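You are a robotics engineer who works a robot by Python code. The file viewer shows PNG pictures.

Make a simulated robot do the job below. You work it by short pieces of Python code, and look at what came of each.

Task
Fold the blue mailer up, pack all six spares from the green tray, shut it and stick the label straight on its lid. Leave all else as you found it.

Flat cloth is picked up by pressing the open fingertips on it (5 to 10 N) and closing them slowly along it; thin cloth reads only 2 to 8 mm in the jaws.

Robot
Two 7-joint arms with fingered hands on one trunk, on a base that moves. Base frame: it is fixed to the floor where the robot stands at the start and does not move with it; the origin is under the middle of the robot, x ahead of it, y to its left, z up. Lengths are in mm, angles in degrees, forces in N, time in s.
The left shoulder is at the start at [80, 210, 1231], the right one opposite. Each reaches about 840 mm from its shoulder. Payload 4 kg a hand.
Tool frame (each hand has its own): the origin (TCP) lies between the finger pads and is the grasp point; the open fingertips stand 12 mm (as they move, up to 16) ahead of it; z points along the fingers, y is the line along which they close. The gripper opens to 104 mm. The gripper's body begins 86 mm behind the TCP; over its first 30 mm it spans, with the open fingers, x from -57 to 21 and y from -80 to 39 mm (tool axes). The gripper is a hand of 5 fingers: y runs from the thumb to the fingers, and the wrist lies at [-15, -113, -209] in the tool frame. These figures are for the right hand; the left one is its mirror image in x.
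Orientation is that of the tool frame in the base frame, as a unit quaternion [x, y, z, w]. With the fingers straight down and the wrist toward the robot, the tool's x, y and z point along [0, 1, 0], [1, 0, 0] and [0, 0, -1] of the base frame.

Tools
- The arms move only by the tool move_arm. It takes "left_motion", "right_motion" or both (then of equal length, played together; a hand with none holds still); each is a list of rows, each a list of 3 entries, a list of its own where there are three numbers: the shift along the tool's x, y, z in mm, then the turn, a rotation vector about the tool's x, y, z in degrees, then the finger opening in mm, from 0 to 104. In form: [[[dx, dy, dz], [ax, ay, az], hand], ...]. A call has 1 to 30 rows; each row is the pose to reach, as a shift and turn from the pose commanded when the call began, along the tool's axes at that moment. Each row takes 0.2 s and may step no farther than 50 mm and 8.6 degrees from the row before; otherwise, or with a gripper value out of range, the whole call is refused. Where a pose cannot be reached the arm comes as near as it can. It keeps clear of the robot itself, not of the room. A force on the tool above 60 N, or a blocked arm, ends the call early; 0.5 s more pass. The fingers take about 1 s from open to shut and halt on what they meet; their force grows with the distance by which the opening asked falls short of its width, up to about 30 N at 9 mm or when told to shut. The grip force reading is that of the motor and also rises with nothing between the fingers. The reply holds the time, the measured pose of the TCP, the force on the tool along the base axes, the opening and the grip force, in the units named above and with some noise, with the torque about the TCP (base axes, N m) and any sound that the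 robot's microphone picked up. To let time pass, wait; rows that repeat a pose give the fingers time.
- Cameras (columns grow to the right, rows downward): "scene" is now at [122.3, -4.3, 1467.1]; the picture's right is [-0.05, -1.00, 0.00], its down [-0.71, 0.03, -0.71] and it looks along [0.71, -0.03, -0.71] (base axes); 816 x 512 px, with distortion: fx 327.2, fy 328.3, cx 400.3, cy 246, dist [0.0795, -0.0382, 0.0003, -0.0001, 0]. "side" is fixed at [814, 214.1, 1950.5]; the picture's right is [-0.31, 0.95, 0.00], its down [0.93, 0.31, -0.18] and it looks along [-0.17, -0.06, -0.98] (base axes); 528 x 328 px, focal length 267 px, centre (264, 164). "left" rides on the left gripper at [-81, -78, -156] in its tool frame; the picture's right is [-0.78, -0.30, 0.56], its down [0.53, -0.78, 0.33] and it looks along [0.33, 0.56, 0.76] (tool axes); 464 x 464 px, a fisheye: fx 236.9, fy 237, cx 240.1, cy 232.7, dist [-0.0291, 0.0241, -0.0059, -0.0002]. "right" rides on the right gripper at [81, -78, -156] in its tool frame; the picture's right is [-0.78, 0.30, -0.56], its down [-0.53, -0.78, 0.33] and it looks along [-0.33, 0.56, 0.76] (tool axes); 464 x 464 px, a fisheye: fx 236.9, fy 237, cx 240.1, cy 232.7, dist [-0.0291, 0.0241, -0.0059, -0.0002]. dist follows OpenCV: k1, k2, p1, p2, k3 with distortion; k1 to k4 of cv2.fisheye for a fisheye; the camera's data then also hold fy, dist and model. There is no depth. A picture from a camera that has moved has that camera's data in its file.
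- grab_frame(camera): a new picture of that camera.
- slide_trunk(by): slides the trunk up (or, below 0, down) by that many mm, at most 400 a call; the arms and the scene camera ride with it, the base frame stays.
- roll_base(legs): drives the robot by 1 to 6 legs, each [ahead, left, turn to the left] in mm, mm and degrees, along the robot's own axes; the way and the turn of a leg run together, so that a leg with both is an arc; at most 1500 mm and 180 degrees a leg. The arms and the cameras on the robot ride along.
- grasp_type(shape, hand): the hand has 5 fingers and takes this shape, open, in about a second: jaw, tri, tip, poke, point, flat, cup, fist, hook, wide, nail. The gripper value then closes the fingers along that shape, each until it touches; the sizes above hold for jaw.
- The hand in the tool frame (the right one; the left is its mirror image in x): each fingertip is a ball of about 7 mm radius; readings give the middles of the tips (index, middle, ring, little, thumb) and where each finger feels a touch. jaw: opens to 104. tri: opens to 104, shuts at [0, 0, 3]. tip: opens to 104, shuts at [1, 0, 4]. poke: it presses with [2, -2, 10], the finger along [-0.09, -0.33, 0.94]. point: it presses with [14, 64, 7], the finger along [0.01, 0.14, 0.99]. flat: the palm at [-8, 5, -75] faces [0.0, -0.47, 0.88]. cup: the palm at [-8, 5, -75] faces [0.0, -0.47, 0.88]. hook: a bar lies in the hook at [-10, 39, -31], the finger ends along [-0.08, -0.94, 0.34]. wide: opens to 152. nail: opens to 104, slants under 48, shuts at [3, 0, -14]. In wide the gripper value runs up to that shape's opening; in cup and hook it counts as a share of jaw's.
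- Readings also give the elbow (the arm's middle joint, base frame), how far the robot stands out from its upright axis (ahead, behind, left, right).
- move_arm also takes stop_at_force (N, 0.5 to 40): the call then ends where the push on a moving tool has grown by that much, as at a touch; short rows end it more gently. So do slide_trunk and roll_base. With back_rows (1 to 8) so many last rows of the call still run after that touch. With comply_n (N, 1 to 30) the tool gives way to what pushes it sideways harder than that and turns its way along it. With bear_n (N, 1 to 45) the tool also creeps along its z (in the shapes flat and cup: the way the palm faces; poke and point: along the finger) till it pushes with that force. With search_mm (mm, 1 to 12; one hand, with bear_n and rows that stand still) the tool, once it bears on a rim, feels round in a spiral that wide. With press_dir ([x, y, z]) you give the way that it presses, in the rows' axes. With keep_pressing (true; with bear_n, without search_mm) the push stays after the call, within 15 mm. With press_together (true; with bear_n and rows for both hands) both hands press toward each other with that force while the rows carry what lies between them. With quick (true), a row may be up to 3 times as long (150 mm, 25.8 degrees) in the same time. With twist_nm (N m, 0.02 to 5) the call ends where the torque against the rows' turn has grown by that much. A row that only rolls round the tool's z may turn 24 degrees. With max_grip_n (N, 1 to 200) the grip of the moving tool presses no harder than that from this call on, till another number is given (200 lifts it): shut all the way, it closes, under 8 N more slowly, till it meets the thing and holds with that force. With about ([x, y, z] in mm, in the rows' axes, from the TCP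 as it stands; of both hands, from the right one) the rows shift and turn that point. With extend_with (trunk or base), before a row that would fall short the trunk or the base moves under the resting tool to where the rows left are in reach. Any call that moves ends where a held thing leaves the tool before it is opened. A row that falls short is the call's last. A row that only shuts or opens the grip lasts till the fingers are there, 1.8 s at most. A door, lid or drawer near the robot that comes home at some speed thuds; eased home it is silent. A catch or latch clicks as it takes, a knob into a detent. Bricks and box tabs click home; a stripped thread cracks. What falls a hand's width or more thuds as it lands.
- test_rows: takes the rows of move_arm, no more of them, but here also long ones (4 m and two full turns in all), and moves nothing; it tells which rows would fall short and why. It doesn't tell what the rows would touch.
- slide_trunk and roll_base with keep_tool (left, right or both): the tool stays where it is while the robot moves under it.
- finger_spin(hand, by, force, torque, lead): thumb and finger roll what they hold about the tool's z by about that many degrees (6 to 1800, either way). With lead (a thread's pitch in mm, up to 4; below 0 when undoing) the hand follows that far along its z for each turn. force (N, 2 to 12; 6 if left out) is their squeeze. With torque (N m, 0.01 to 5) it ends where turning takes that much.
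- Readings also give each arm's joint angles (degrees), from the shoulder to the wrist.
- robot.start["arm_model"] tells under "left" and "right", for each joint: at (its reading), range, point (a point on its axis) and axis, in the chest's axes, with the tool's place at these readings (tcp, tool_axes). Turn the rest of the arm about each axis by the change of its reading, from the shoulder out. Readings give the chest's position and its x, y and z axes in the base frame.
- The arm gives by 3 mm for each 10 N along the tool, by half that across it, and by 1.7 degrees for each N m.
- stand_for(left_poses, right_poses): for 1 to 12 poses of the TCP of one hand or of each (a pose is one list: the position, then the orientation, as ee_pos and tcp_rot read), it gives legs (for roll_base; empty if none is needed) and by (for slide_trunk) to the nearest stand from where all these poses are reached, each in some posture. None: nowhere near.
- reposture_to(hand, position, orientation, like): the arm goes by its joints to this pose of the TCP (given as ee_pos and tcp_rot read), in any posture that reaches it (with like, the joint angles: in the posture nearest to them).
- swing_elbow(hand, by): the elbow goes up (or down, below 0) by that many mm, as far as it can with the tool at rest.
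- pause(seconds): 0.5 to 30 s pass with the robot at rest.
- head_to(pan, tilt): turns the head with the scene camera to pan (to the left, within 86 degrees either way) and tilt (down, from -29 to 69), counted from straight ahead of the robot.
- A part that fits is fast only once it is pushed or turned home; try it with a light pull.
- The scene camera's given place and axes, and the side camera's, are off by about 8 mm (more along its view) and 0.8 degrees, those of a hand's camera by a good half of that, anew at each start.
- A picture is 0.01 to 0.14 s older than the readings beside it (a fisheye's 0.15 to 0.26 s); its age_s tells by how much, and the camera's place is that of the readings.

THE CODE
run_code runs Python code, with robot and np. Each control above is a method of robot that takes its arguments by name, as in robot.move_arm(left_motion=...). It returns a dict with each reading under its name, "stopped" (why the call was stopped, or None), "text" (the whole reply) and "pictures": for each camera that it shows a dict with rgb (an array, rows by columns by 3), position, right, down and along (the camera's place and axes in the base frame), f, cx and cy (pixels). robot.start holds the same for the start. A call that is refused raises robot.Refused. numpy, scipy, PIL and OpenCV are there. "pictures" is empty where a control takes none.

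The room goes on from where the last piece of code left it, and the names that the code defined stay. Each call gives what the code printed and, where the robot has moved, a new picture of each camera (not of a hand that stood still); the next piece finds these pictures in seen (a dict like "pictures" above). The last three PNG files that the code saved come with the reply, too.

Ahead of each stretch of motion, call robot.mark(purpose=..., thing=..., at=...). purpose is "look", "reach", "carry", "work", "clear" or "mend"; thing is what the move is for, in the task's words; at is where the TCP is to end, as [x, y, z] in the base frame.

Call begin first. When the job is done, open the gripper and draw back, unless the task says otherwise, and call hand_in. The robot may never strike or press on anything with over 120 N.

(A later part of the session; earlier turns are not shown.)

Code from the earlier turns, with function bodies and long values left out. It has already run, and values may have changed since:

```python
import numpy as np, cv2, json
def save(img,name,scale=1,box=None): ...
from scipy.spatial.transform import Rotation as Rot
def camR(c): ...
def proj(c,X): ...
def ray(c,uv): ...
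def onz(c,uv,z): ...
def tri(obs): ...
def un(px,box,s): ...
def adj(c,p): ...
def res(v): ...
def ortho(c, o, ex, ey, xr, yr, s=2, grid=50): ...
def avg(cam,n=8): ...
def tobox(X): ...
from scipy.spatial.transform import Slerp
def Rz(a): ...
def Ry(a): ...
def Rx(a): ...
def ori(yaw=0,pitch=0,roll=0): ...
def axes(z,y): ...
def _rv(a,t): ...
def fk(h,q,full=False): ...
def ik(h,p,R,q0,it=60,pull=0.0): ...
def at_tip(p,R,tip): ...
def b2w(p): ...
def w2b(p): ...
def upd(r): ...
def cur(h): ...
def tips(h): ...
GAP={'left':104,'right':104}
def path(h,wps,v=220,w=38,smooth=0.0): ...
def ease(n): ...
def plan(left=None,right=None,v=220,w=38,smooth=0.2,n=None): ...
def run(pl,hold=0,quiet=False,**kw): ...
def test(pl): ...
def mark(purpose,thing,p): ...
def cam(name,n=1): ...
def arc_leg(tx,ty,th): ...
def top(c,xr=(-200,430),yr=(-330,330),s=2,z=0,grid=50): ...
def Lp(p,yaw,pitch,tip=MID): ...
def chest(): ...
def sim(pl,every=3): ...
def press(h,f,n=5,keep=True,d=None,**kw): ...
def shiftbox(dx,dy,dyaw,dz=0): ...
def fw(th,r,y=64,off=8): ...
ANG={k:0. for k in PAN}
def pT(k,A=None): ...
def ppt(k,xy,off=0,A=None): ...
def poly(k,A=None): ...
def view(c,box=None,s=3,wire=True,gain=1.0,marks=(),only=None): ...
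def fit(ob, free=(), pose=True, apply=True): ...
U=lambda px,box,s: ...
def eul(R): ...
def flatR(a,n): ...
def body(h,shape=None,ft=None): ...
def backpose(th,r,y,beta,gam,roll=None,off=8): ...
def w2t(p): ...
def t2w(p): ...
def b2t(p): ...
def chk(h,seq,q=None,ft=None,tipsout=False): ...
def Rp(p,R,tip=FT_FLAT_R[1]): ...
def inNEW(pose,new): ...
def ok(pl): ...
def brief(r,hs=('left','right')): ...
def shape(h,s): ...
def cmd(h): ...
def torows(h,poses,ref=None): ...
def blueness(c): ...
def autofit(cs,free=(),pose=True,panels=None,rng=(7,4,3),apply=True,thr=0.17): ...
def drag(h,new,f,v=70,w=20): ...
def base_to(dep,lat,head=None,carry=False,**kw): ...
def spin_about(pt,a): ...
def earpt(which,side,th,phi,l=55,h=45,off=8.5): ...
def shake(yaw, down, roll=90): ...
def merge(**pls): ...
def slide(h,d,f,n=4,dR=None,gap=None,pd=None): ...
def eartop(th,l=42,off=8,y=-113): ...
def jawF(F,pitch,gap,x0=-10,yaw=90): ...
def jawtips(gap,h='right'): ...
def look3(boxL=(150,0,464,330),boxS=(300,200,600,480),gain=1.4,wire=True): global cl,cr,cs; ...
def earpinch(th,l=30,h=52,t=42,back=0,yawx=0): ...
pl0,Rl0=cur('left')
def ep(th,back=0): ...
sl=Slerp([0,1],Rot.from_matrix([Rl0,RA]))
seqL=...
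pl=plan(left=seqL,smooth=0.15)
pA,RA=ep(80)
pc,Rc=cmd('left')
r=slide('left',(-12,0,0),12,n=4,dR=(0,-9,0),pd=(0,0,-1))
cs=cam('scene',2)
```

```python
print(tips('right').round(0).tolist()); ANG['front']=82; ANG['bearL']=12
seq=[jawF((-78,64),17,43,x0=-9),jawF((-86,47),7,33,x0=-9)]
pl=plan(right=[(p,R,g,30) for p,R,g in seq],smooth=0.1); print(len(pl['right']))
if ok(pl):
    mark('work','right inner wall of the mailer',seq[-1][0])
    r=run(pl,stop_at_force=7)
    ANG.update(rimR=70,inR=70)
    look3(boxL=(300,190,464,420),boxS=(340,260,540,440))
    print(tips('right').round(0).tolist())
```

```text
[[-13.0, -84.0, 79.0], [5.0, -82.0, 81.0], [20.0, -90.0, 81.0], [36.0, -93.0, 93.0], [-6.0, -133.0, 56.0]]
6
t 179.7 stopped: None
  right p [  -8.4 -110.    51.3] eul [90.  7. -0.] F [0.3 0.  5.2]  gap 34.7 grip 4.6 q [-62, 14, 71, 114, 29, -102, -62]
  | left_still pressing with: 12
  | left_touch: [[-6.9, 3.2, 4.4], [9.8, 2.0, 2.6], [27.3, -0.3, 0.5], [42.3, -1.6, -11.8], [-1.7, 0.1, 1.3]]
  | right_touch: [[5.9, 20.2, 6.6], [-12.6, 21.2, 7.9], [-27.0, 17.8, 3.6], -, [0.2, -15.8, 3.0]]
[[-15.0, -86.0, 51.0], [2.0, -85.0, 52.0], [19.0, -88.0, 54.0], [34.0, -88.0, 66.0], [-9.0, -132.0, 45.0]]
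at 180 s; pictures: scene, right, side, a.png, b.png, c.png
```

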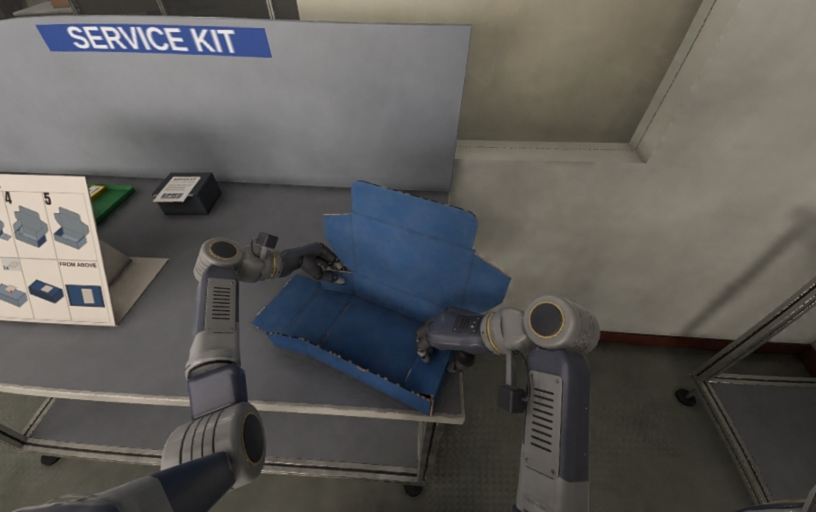

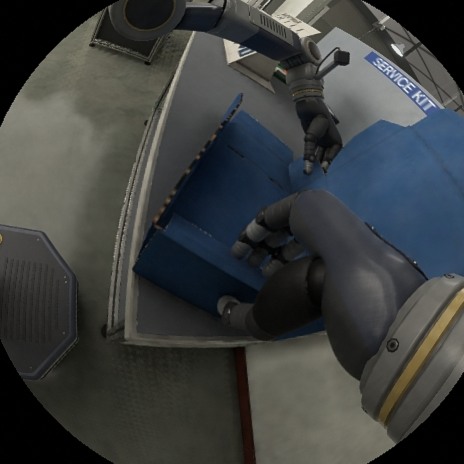

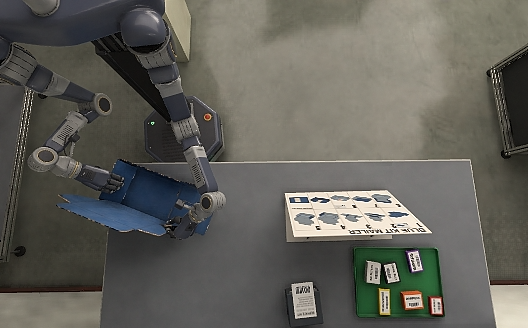

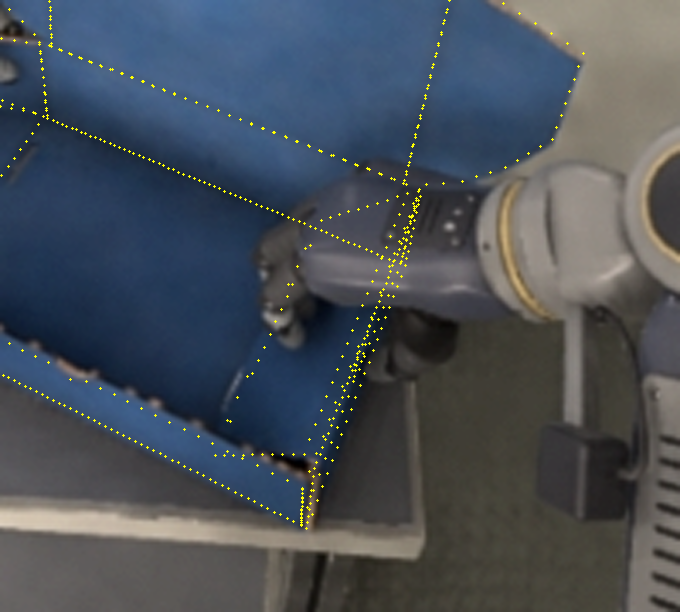

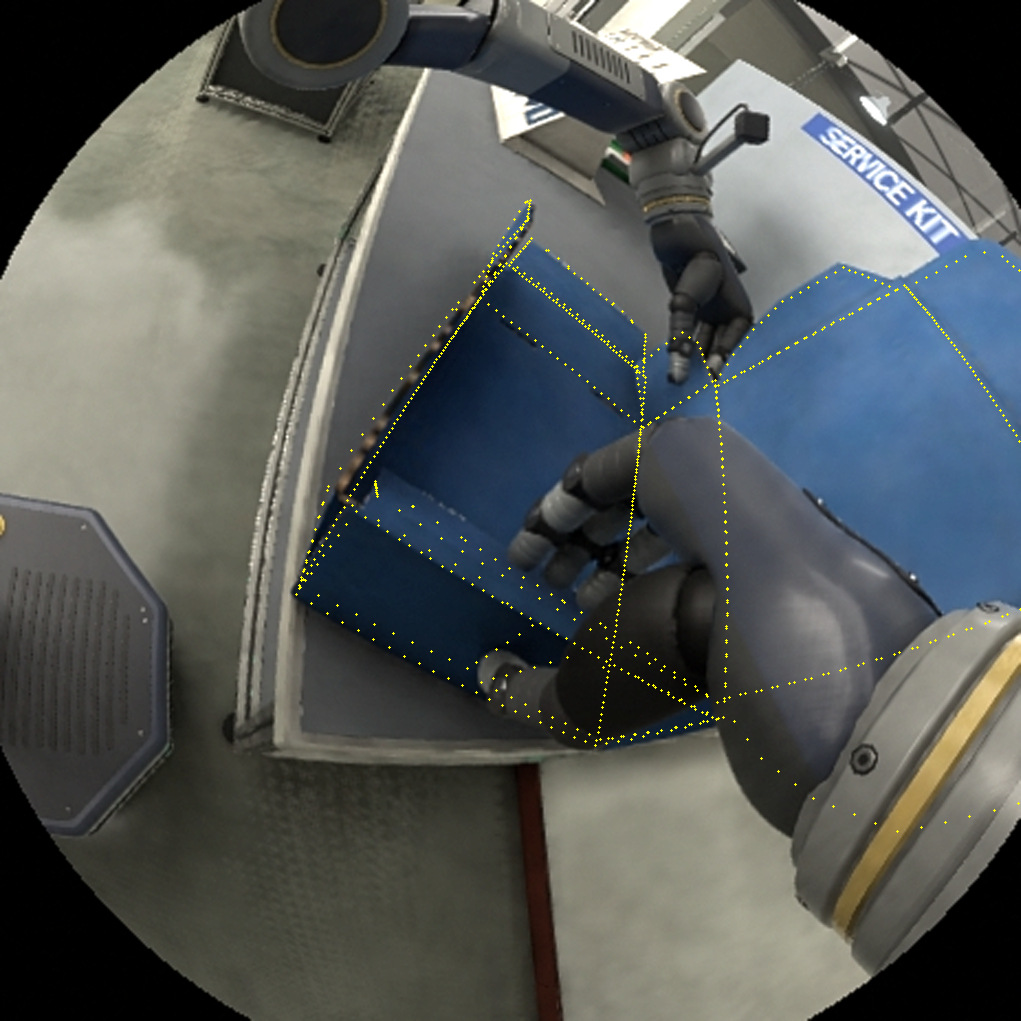

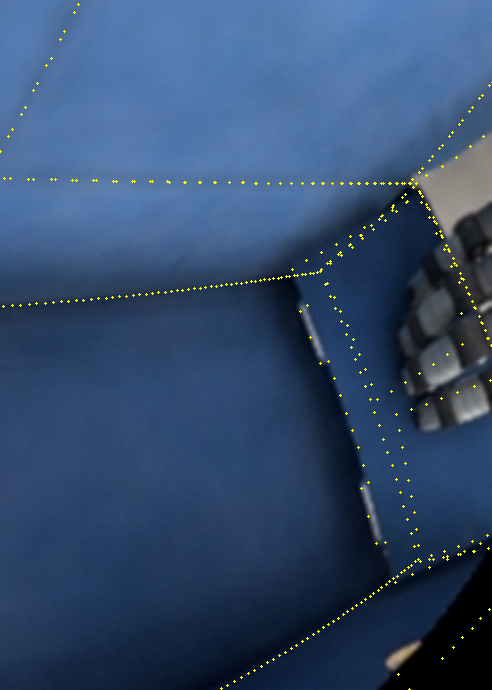

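```python
R90=ori(90,0)
seq=[jawF((-97,41),2,21,x0=-9),(np.array([-9,-121,41.]),R90,9),(np.array([-9,-121.5,40.]),R90,0)]
pl=plan(right=[(p,R,g,22) for p,R,g in seq],smooth=0.1,n=6); print([ (p.round(0).tolist(),round(g)) for p,R,g in pl['right']])
if ok(pl):
    r=run(pl,hold=2,stop_at_force=12)
    ANG.update(rimR=90,inR=90)
    look3(boxL=(300,190,464,420),boxS=(340,260,540,440))
    print(tips('right').round(0).tolist()); print(r['text'])
```

```text
[([-9.0, -111.0, 50.0], 30), ([-9.0, -113.0, 47.0], 25), ([-9.0, -115.0, 44.0], 20), ([-9.0, -118.0, 43.0], 14), ([-9.0, -121.0, 41.0], 8), ([-9.0, -122.0, 40.0], 0)]
t 181.9 stopped: None
  right p [  -9.  -118.6   43. ] eul [90.  0. -0.] F [2.9 2.7 9.7] ('meanF', array([ 2.7,  3.1, 10.4])) gap 22.7 grip 21.8 q [-59, 17, 66, 113, 20, -106, -62]
  | left_still pressing with: 12
  | left_touch: [[-6.5, 3.0, 3.2], [9.4, 0.8, 3.2], [27.8, -0.3, 0.4], [42.1, -0.5, -12.2], [-1.0, -1.2, 2.1]]
  | right_touch: [[6.7, 13.4, 4.8], [-11.0, 12.8, 3.9], [-27.0, 12.4, 1.0], -, [-0.4, -6.6, 0.4]]
[[-15.0, -102.0, 40.0], [3.0, -101.0, 40.0], [17.0, -102.0, 43.0], [33.0, -103.0, 56.0], [-9.0, -131.0, 42.0]]
time_s: 181.9
left_ee_pos: [957.5, -117.6, 899.6]
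left_tcp_rot: [0.597, 0.682, -0.281, 0.315]
left_force: [0.5, -1.7, 12.6]
left_mean force: [1.66, -1.7, 12.22]
left_still pressing with: 12
left_moment: [-0.02, -0.11, -0.06]
left_finger_gap: 0.9
left_grip_force: 25.1
left_shape: jaw
left_fingertips: [[-7.1, 7.2, 4.3], [11.0, 6.0, 2.7], [27.0, 4.9, 0.2], [42.9, 3.7, -12.2], [-1.4, -5.4, 1.9]]
left_touch: [[-6.5, 3.0, 3.2], [9.4, 0.8, 3.2], [27.8, -0.3, 0.4], [42.1, -0.5, -12.2], [-1.0, -1.2, 2.1]]
left_joint angles: [4.6, 37.8, 13.6, 57.2, 49.6, -82.8, -17.2]
left_elbow: [604.0, -163.3, 982.8]
right_ee_pos: [858.0, -384.3, 896.2]
right_tcp_rot: [0.024, 1.0, 0.001, 0.001]
right_force: [3.0, 2.6, 9.7]
right_mean force: [2.8, 2.92, 10.38]
right_moment: [0.1, 0.01, -0.03]
right_finger_gap: 22.7
right_grip_force: 21.8
right_shape: jaw
right_fingertips: [[6.0, 16.6, 3.1], [-11.6, 17.9, 3.5], [-26.2, 17.1, -0.3], [-41.6, 15.6, -12.7], [-0.2, -12.2, 1.2]]
right_touch: [[6.7, 13.4, 4.8], [-11.0, 12.8, 3.9], [-27.0, 12.4, 1.0], -, [-0.4, -6.6, 0.4]]
right_joint angles: [-59.3, 16.9, 65.8, 113.4, 20.1, -105.7, -62.0]
right_elbow: [618.2, -542.0, 941.6]
right joints allow a turn about the tool's z of: [260.0, -20.0]
trunk travel left (down, up): [-606.0, 234.0]
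robot x, y, heading: [466.2, -464.9, 24.7]
stands out: [656.0, 270.0, 362.0, 298.0]
chest position: [467.2, -462.4, 1230.6]
chest axes: [[0.908, 0.419, -0.0008], [-0.419, 0.908, -0.0001], [0.0007, 0.0004, 1.0]]
head pan, tilt: [-2.6, 44.9]
at 182 s; pictures: scene, right, side, a.png, b.png, c.png
```

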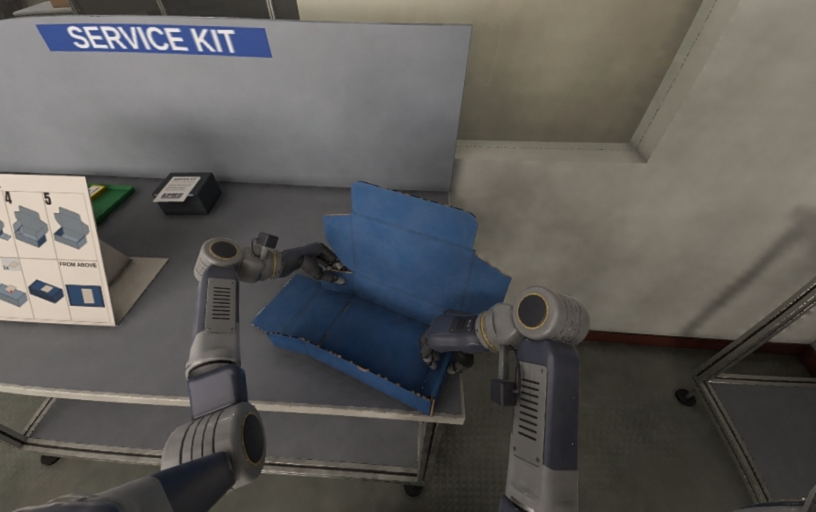

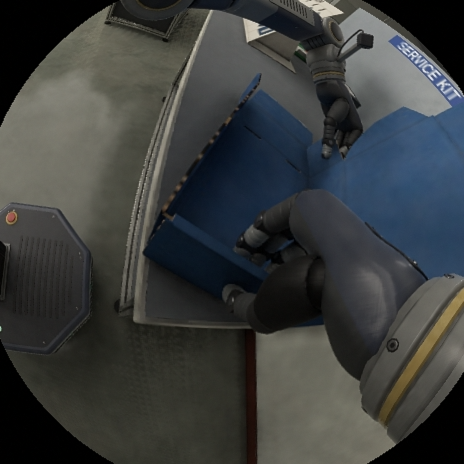

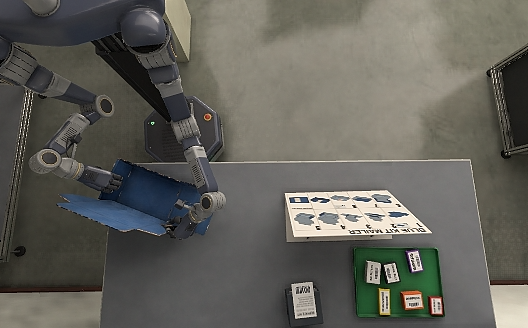

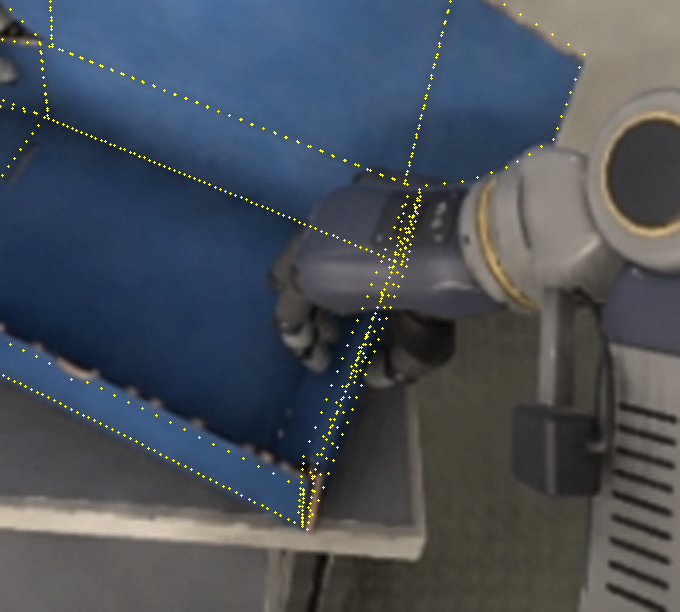

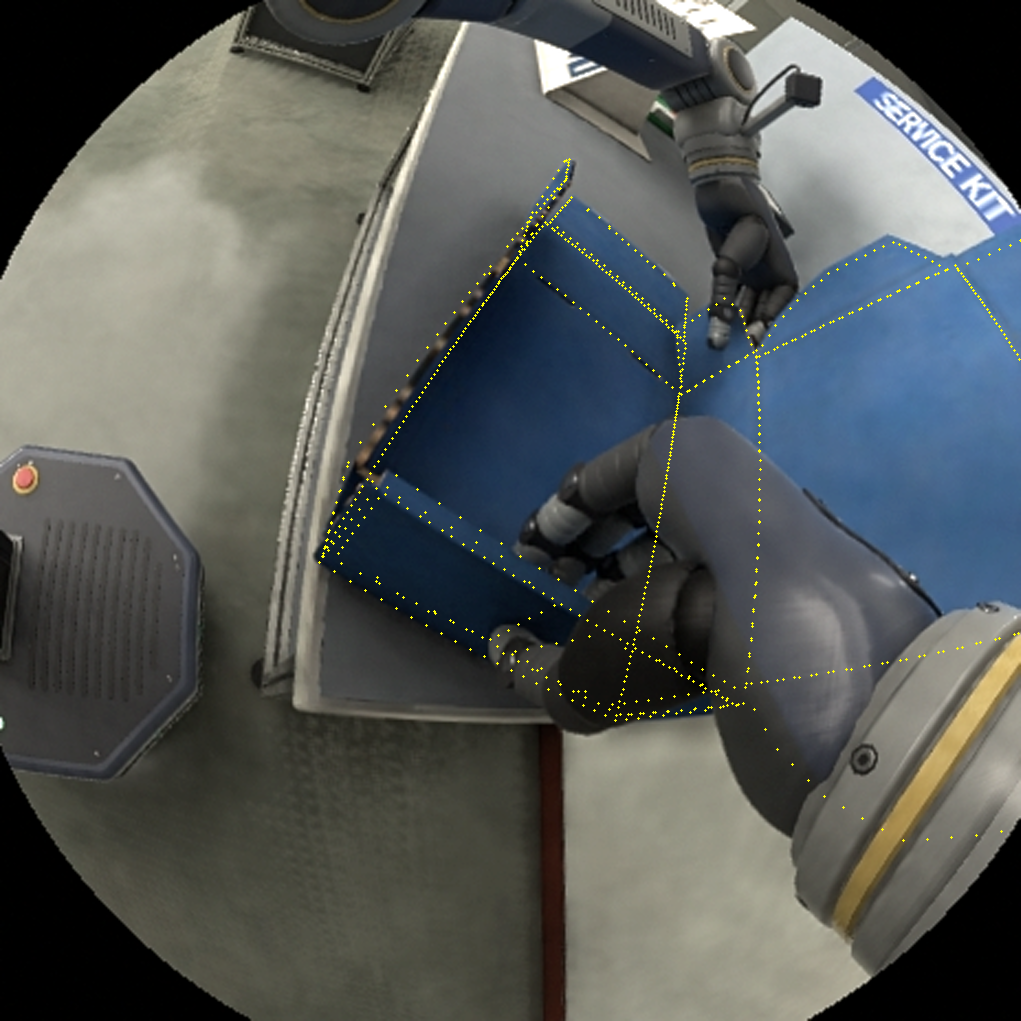

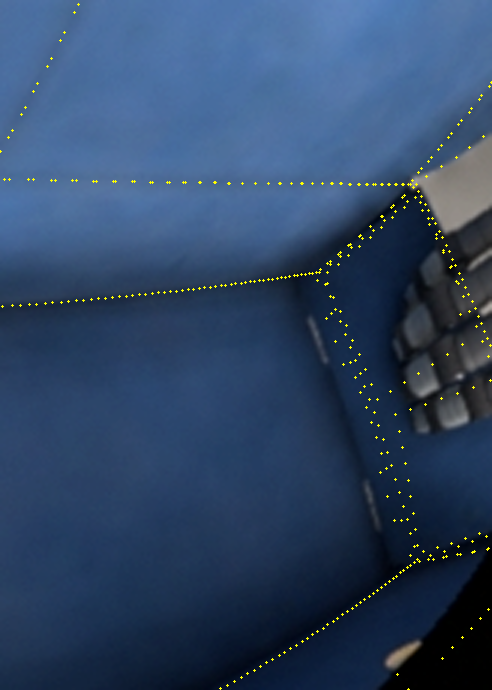

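```python
def turn_about(h,c,rv,d=(0,0,0),n=4,gap=None):
    pc,Rc=cmd(h); c=np.array(c,float); out=[]
    for u in ease(n):
        Q=Rot.from_rotvec(np.radians(rv)*u).as_matrix(); out.append((c+Q@(pc-c)+np.array(d,float)*u,Q@Rc,GAP[h] if gap is None else gap))
    return out
pl={'right':turn_about('right',(-9,-125,43),(11,0,0),(1,0,3),n=4)}
print(eul(pl['right'][-1][1]))
r=run(pl,hold=3)
look3(boxL=(340,220,464,420),boxS=(380,300,500,430))
print(tips('right').round(0).tolist())
```

```text
[90.2 10.9 -0.2]
t 184.0 stopped: None
  right p [  -8.8 -122.3   42.1] eul [90. 10.  0.] F [-1.7 -4.5  0.4] ('meanF', array([-1.6, -3.4,  1.2])) gap 11.2 grip 30.1 q [-65, 8, 76, 114, 38, -98, -62]
  | left_still pressing with: 12
  | left_touch: [[-7.3, 3.1, 4.1], [10.4, 0.6, 2.3], [27.3, -0.7, 0.0], [42.0, -1.6, -12.3], [-0.7, -1.1, 1.4]]
  | right_touch: [[2.9, 6.0, 1.6], [-11.3, 5.3, 1.5], [-27.6, 7.3, -1.8], [-42.0, 9.0, -12.9], [-0.1, -2.9, 2.0]]
[[-12.0, -113.0, 42.0], [2.0, -112.0, 41.0], [18.0, -110.0, 45.0], [33.0, -111.0, 57.0], [-10.0, -130.0, 39.0]]
at 184 s; pictures: scene, right, side, a.png, b.png, c.png
```

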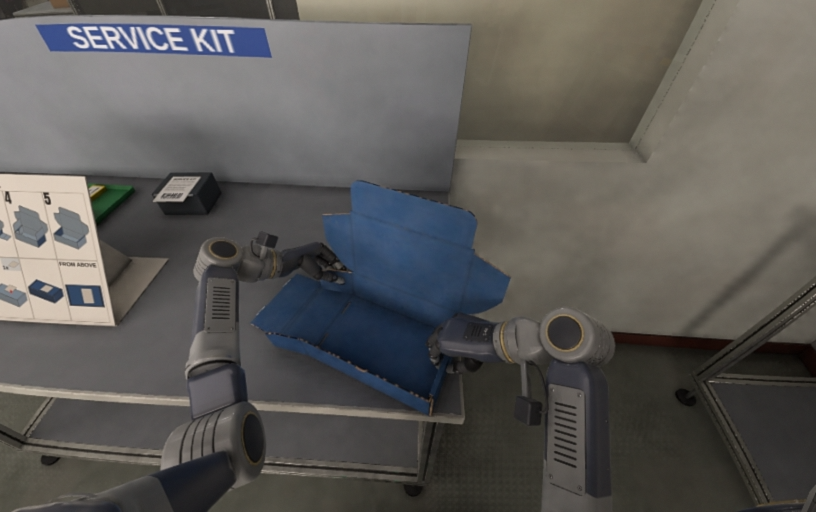

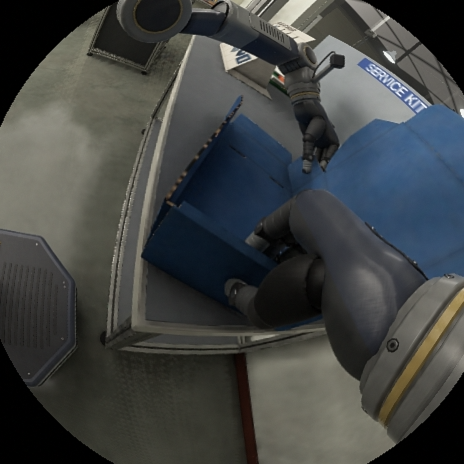

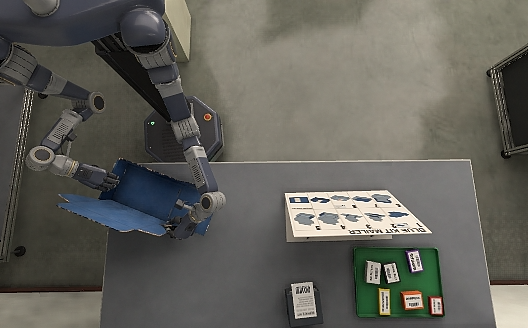

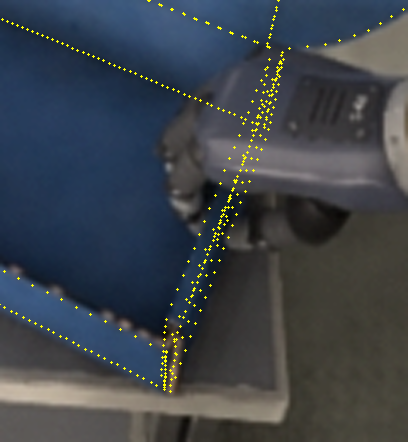

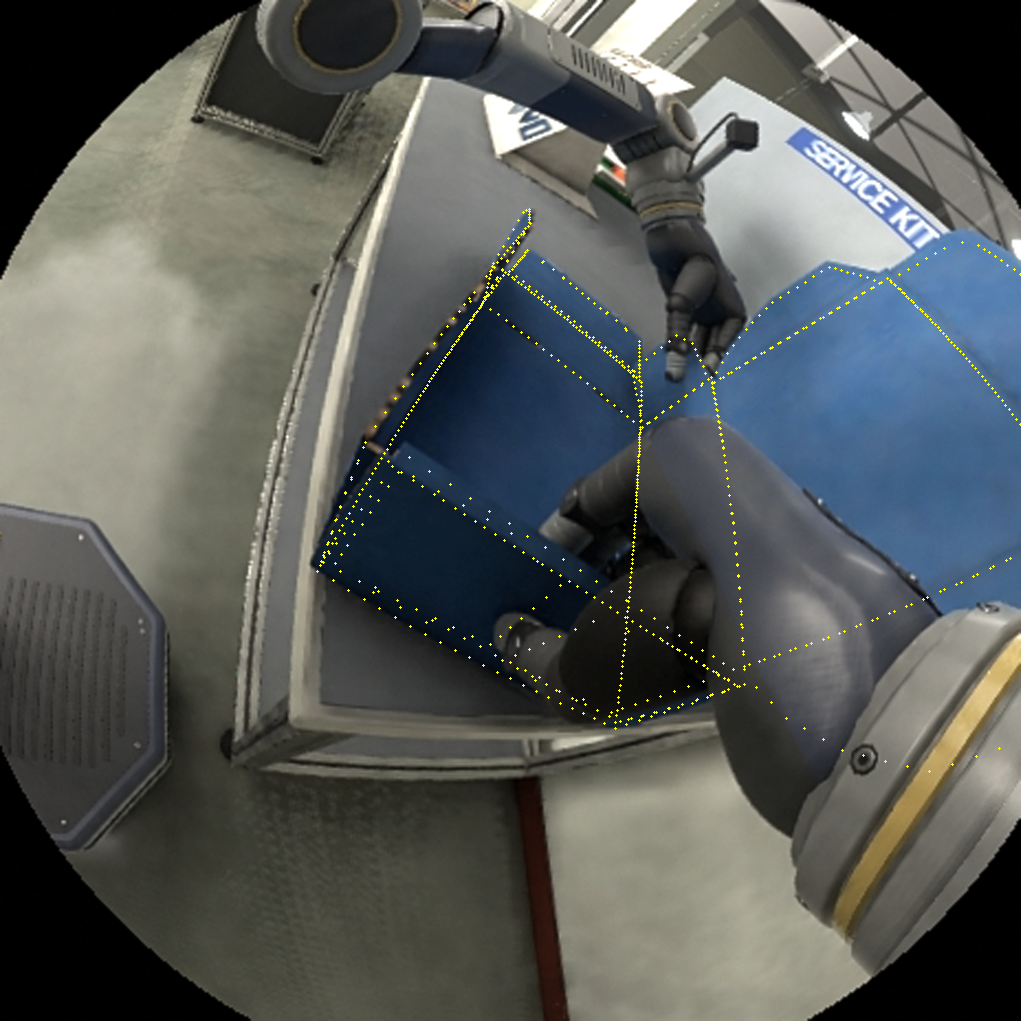

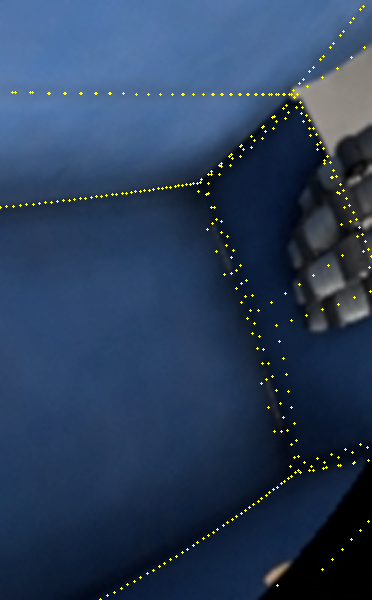

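```python
print([l for l in r['text'].split('\n') if 'ound' in l or 'click' in l])
cl=cam('left',8); cr=cam('right',6)
mk=[(x,-121.5,0) for x in (-57,-29,29,57)]
save(view(cl,(385,255,464,395),8,wire=False,gain=2.6,marks=mk),'c.png',1)
save(view(cr,(135,170,300,300),6,wire=False,gain=2.2),'b.png',1)
```

```text
[]
at 184 s; pictures: c.png, b.png
```

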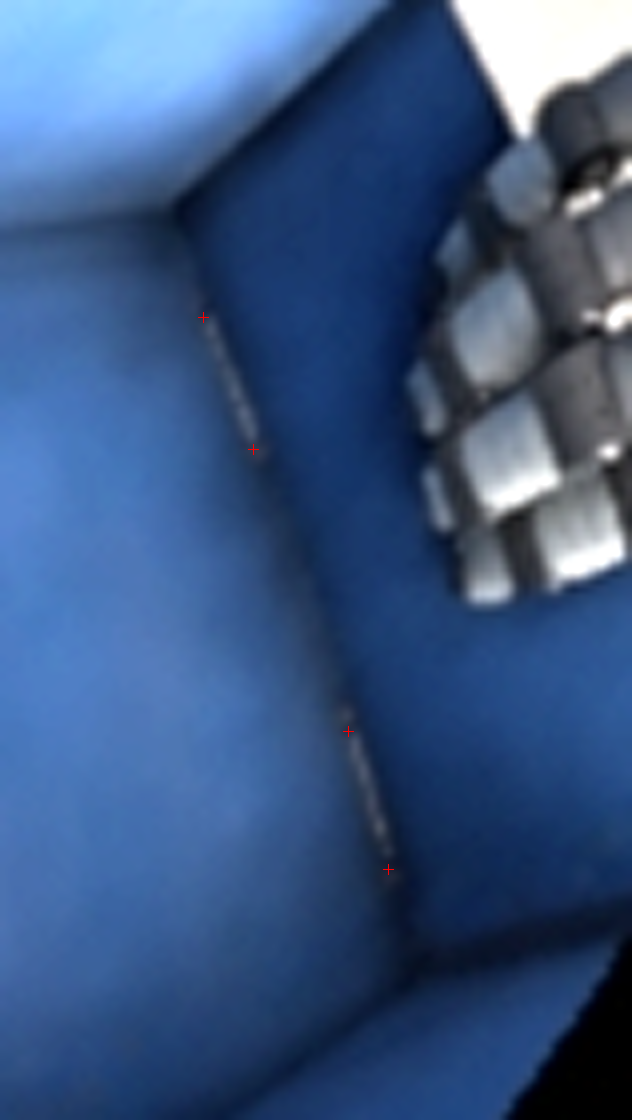

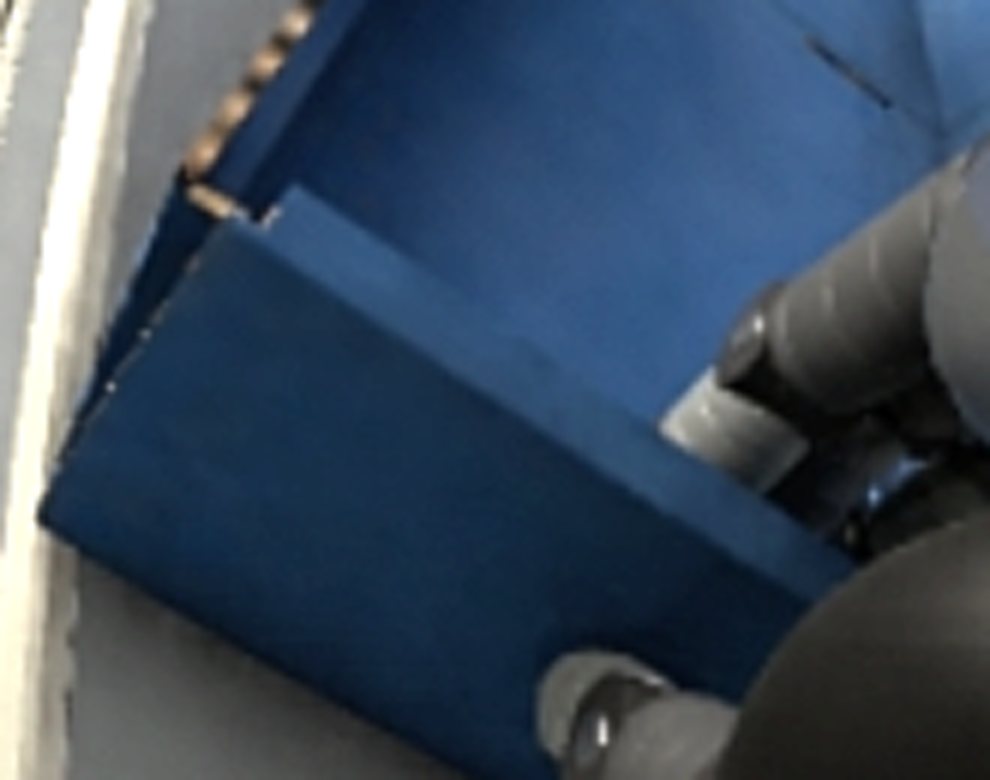

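```python
pl={'right':turn_about('right',(-9,-125,40),(-12,0,0),(-0.5,-3,-1),n=5)}
r=run(pl,hold=3)
print(tips('right').round(0).tolist())
cl=cam('left',8); cr=cam('right',6)
save(view(cl,(385,255,464,395),8,wire=False,gain=2.6,marks=mk),'c.png',1)
save(view(cr,(135,170,300,320),6,wire=False,gain=2.2),'b.png',1)
```

```text
t 186.0 stopped: None
  right p [ -10.8 -123.4   42.7] eul [90. -1.  0.] F [-1.3  0.   5.2] ('meanF', array([1.2, 0.7, 6. ])) gap 8.3 grip 30.2 q [-59, 17, 65, 114, 19, -107, -62]
  | left_still pressing with: 12
  | left_touch: [[-7.1, 3.0, 4.1], [10.0, 1.4, 3.4], [26.6, 0.1, 0.9], [41.5, -0.2, -11.7], [-0.6, -0.5, 2.3]]
  | right_touch: [[2.2, 5.6, 3.2], [-9.1, 5.9, 3.3], [-27.0, 6.6, -1.3], [-42.3, 4.3, -12.3], [-1.1, -3.3, 2.4]]
[[-13.0, -114.0, 40.0], [-0.0, -113.0, 39.0], [17.0, -112.0, 44.0], [32.0, -114.0, 53.0], [-10.0, -131.0, 41.0]]
at 186 s; pictures: scene, right, side, c.png, b.png
```

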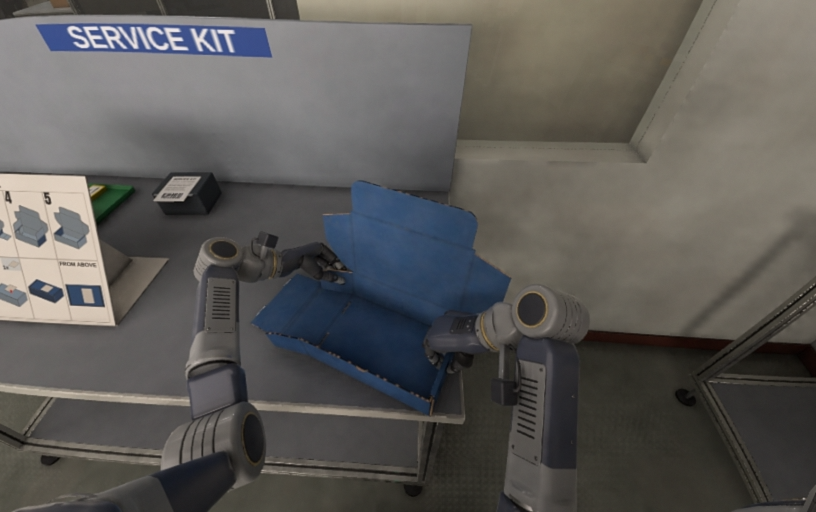

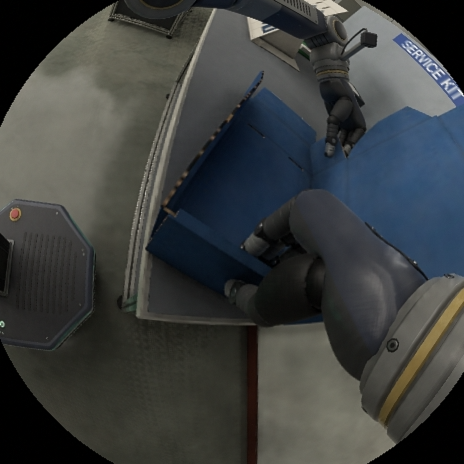

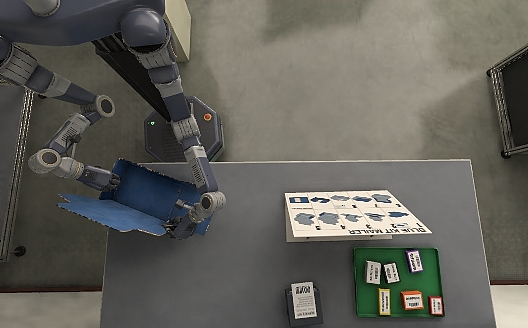

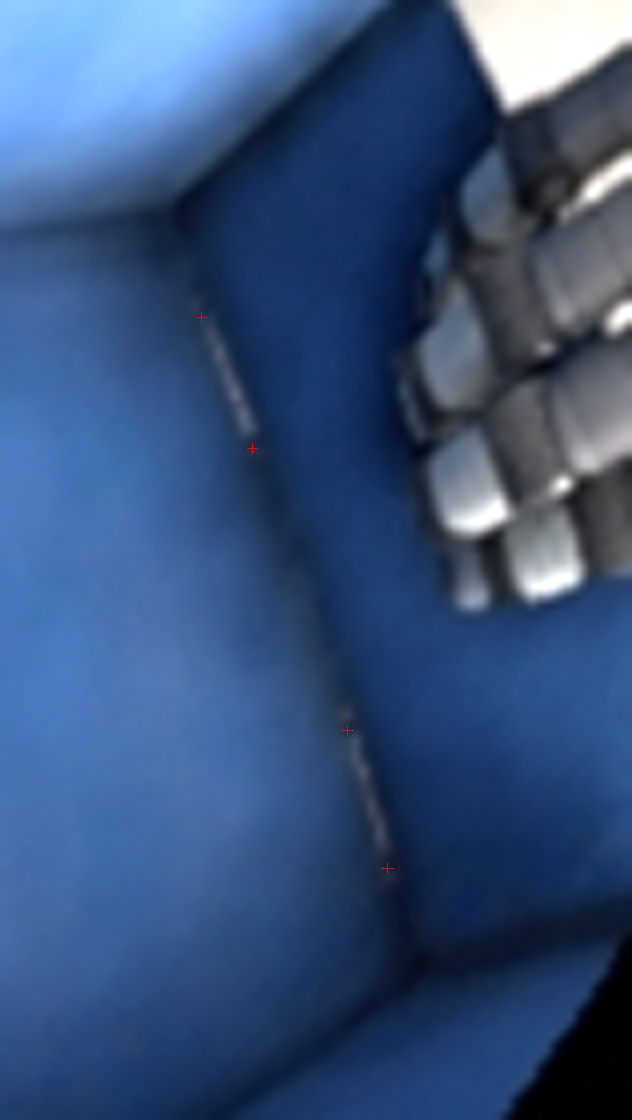

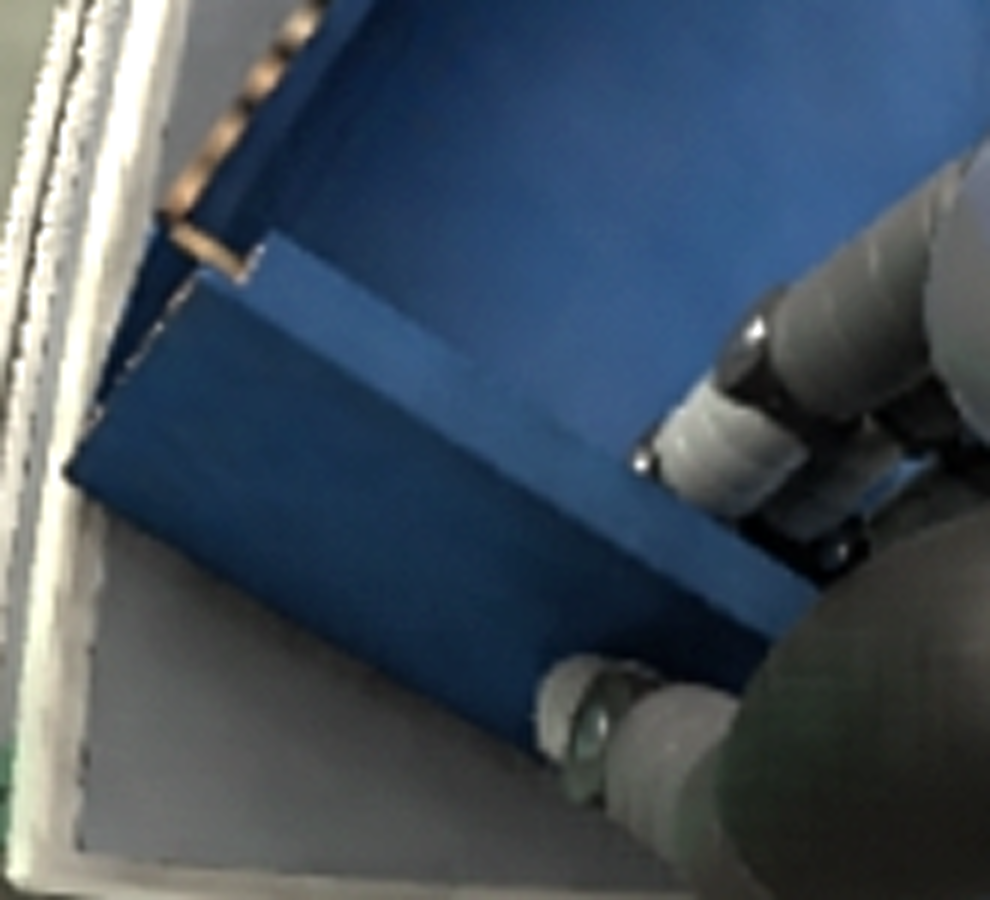

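```python
Rtop=Ry(-26)@ori(90,6)
pc,Rc=cmd('right'); print(pc,eul(Rc))
pT_=np.array([-11,-123.5,22.])
pl=plan(right=[(pT_,Rtop,0,30)],w=25); print(len(pl['right']))
sim(pl,every=10)
if ok(pl):
    mark('work','top of the right inner wall',pT_)
    r=run(pl,max_grip_n=6,stop_at_force=14)
    print(tips('right').round(0).tolist())
    cl=cam('left',6); cr=cam('right',3)
    save(view(cl,(385,255,464,395),8,wire=False,gain=2.6,marks=mk),'c.png',1)
    save(view(cr,(60,100,360,400),3,wire=False,gain=2.0),'b.png',1)
```

```text
[ -10.6 -123.5   41.1] [90.2 -0.9  0.2]
7
right 0 [-59, 15, 64, 114, 21, -104, -62] err 0 0 elb [-245. -298.   85.] wr [  -2. -236.  251.]
right 6 [-64, -22, 43, 123, 24, -57, -46] err 0 0 elb [-240. -495.  106.] wr [ -84. -258.  205.]
t 187.9 stopped: None
  right p [  -9.6 -123.9   24.7] eul [ 93.   5. -26.] F [1.  0.9 4.7]  gap 9.6 grip 6.1 q [-71, -25, 46, 124, 23, -56, -42]
  | left_still pressing with: 12
  | left_touch: [[-5.1, 3.0, 3.2], [11.4, 1.2, 1.8], [27.4, 0.3, -1.5], [41.9, -2.4, -12.7], [0.6, -0.1, 2.5]]
  | right_touch: [[6.2, 5.9, 3.0], [-11.5, 6.3, 2.7], -, [-43.2, 7.3, -12.1], [-0.3, -5.0, 3.5]]
  | heard: click, click
[[-14.0, -113.0, 20.0], [1.0, -112.0, 28.0], [14.0, -110.0, 39.0], [24.0, -113.0, 56.0], [-7.0, -134.0, 22.0]]
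at 188 s; pictures: scene, right, side, c.png, b.png
```

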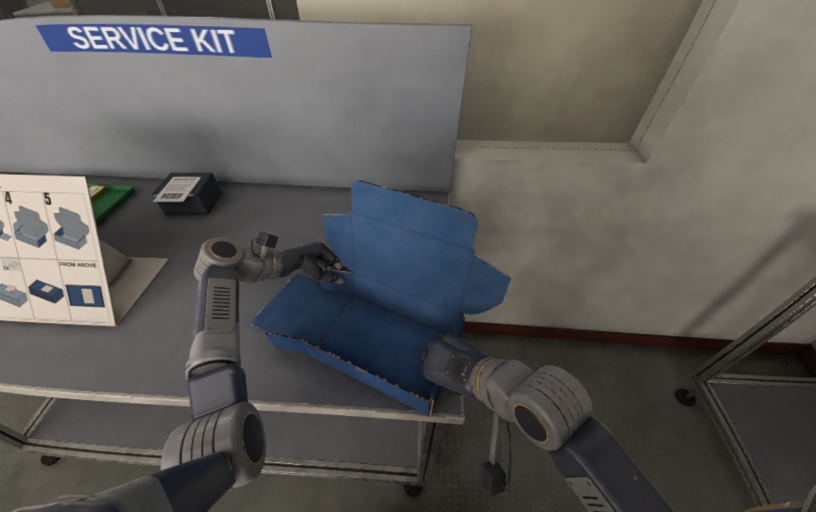

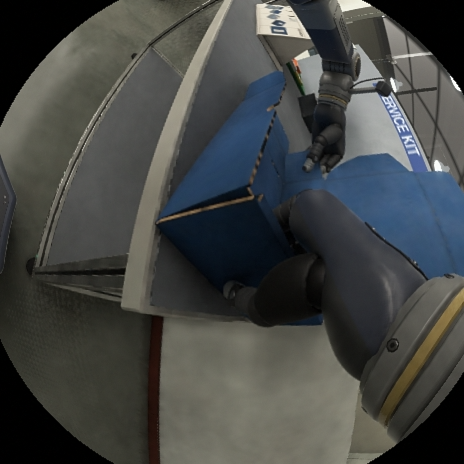

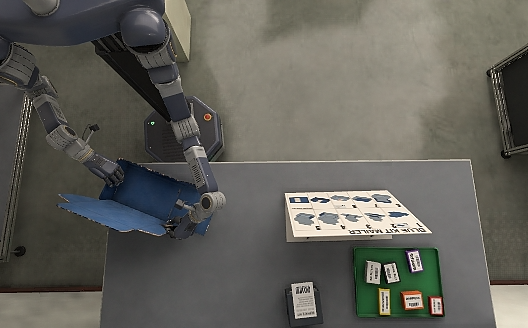

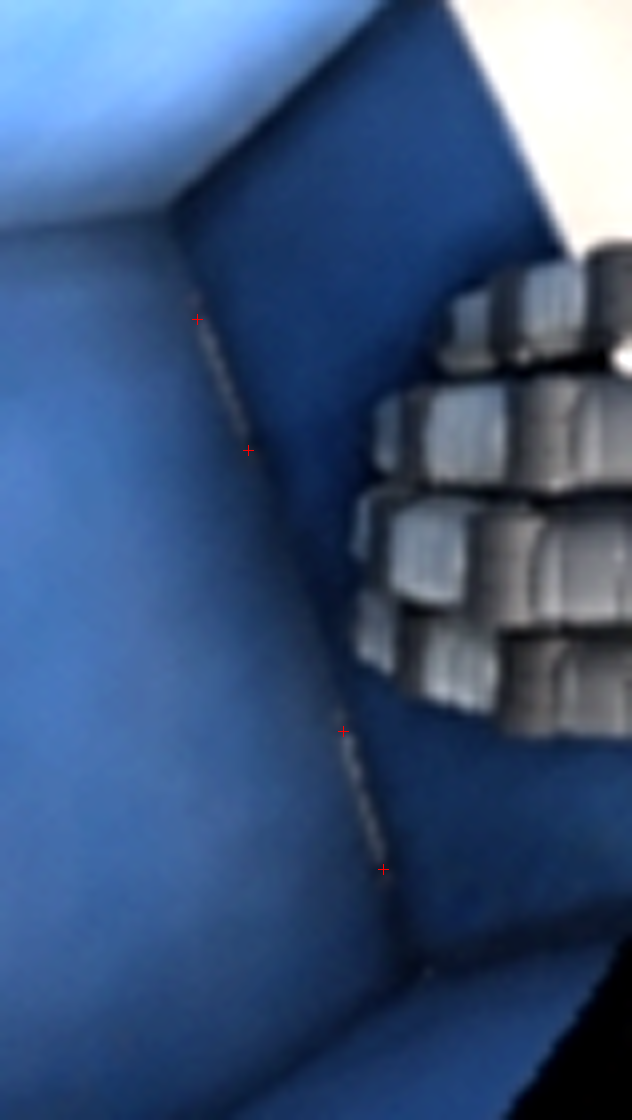

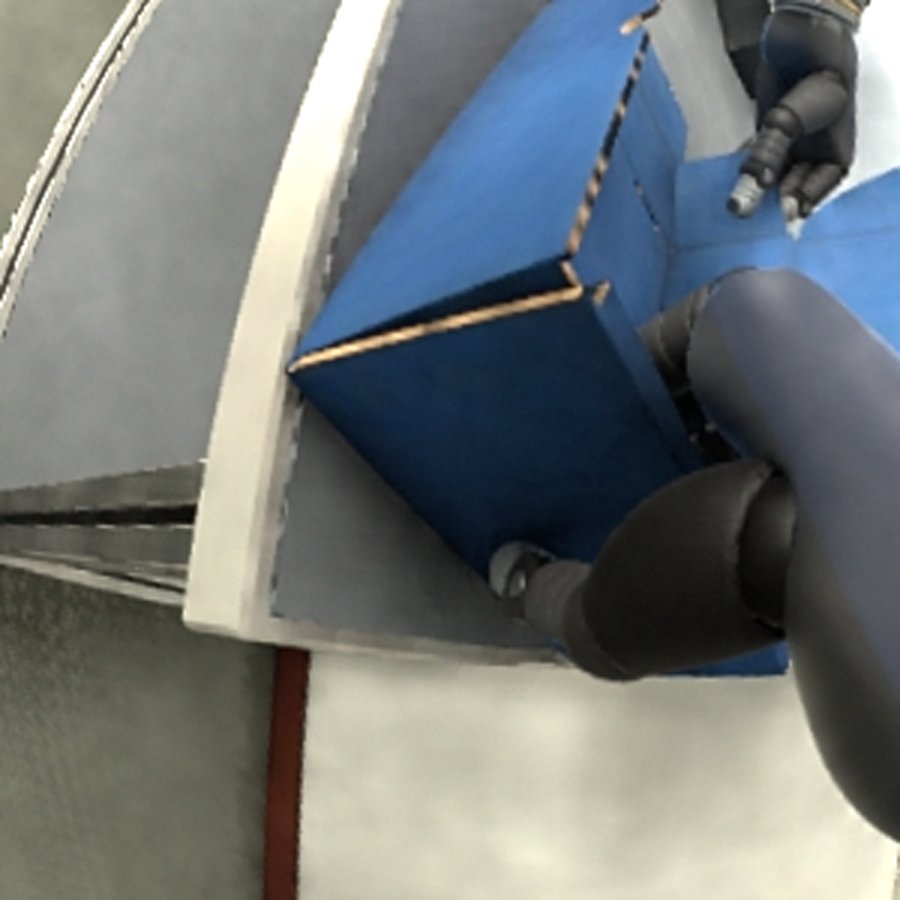

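```python
r=press('right',18,n=5,keep=False,d=(0,0,-1))
print(tips('right').round(0).tolist())
cl=cam('left',6); cr=cam('right',3); cs=cam('scene',3)
save(view(cl,(385,255,464,395),8,wire=False,gain=2.6,marks=mk),'c.png',1)
save(view(cr,(60,100,360,400),3,wire=False,gain=2.0),'b.png',1)
```

```text
t 189.2 stopped: None
  right p [ -10.5 -122.6   14.5] eul [ 93.   6. -27.] F [ 0.9  0.9 14. ] ('meanF', array([0.4, 2.4, 7.2])) gap 9.8 grip 6.4 q [-70, -26, 44, 122, 23, -52, -41]
  | left_still pressing with: 12
  | left_touch: [[-5.1, 3.4, 3.4], [11.0, 1.2, 2.1], [26.0, 0.2, 0.5], [43.6, -2.3, -12.3], [-0.2, -1.3, 2.2]]
  | right_touch: [[8.0, 10.8, 8.8], [-11.2, 5.0, 3.1], -, [-43.1, 7.0, -12.0], [-0.8, -3.6, 2.9]]
[[-15.0, -112.0, 10.0], [-0.0, -110.0, 18.0], [13.0, -110.0, 27.0], [23.0, -112.0, 46.0], [-7.0, -133.0, 11.0]]
at 189 s; pictures: scene, right, side, c.png, b.png
```

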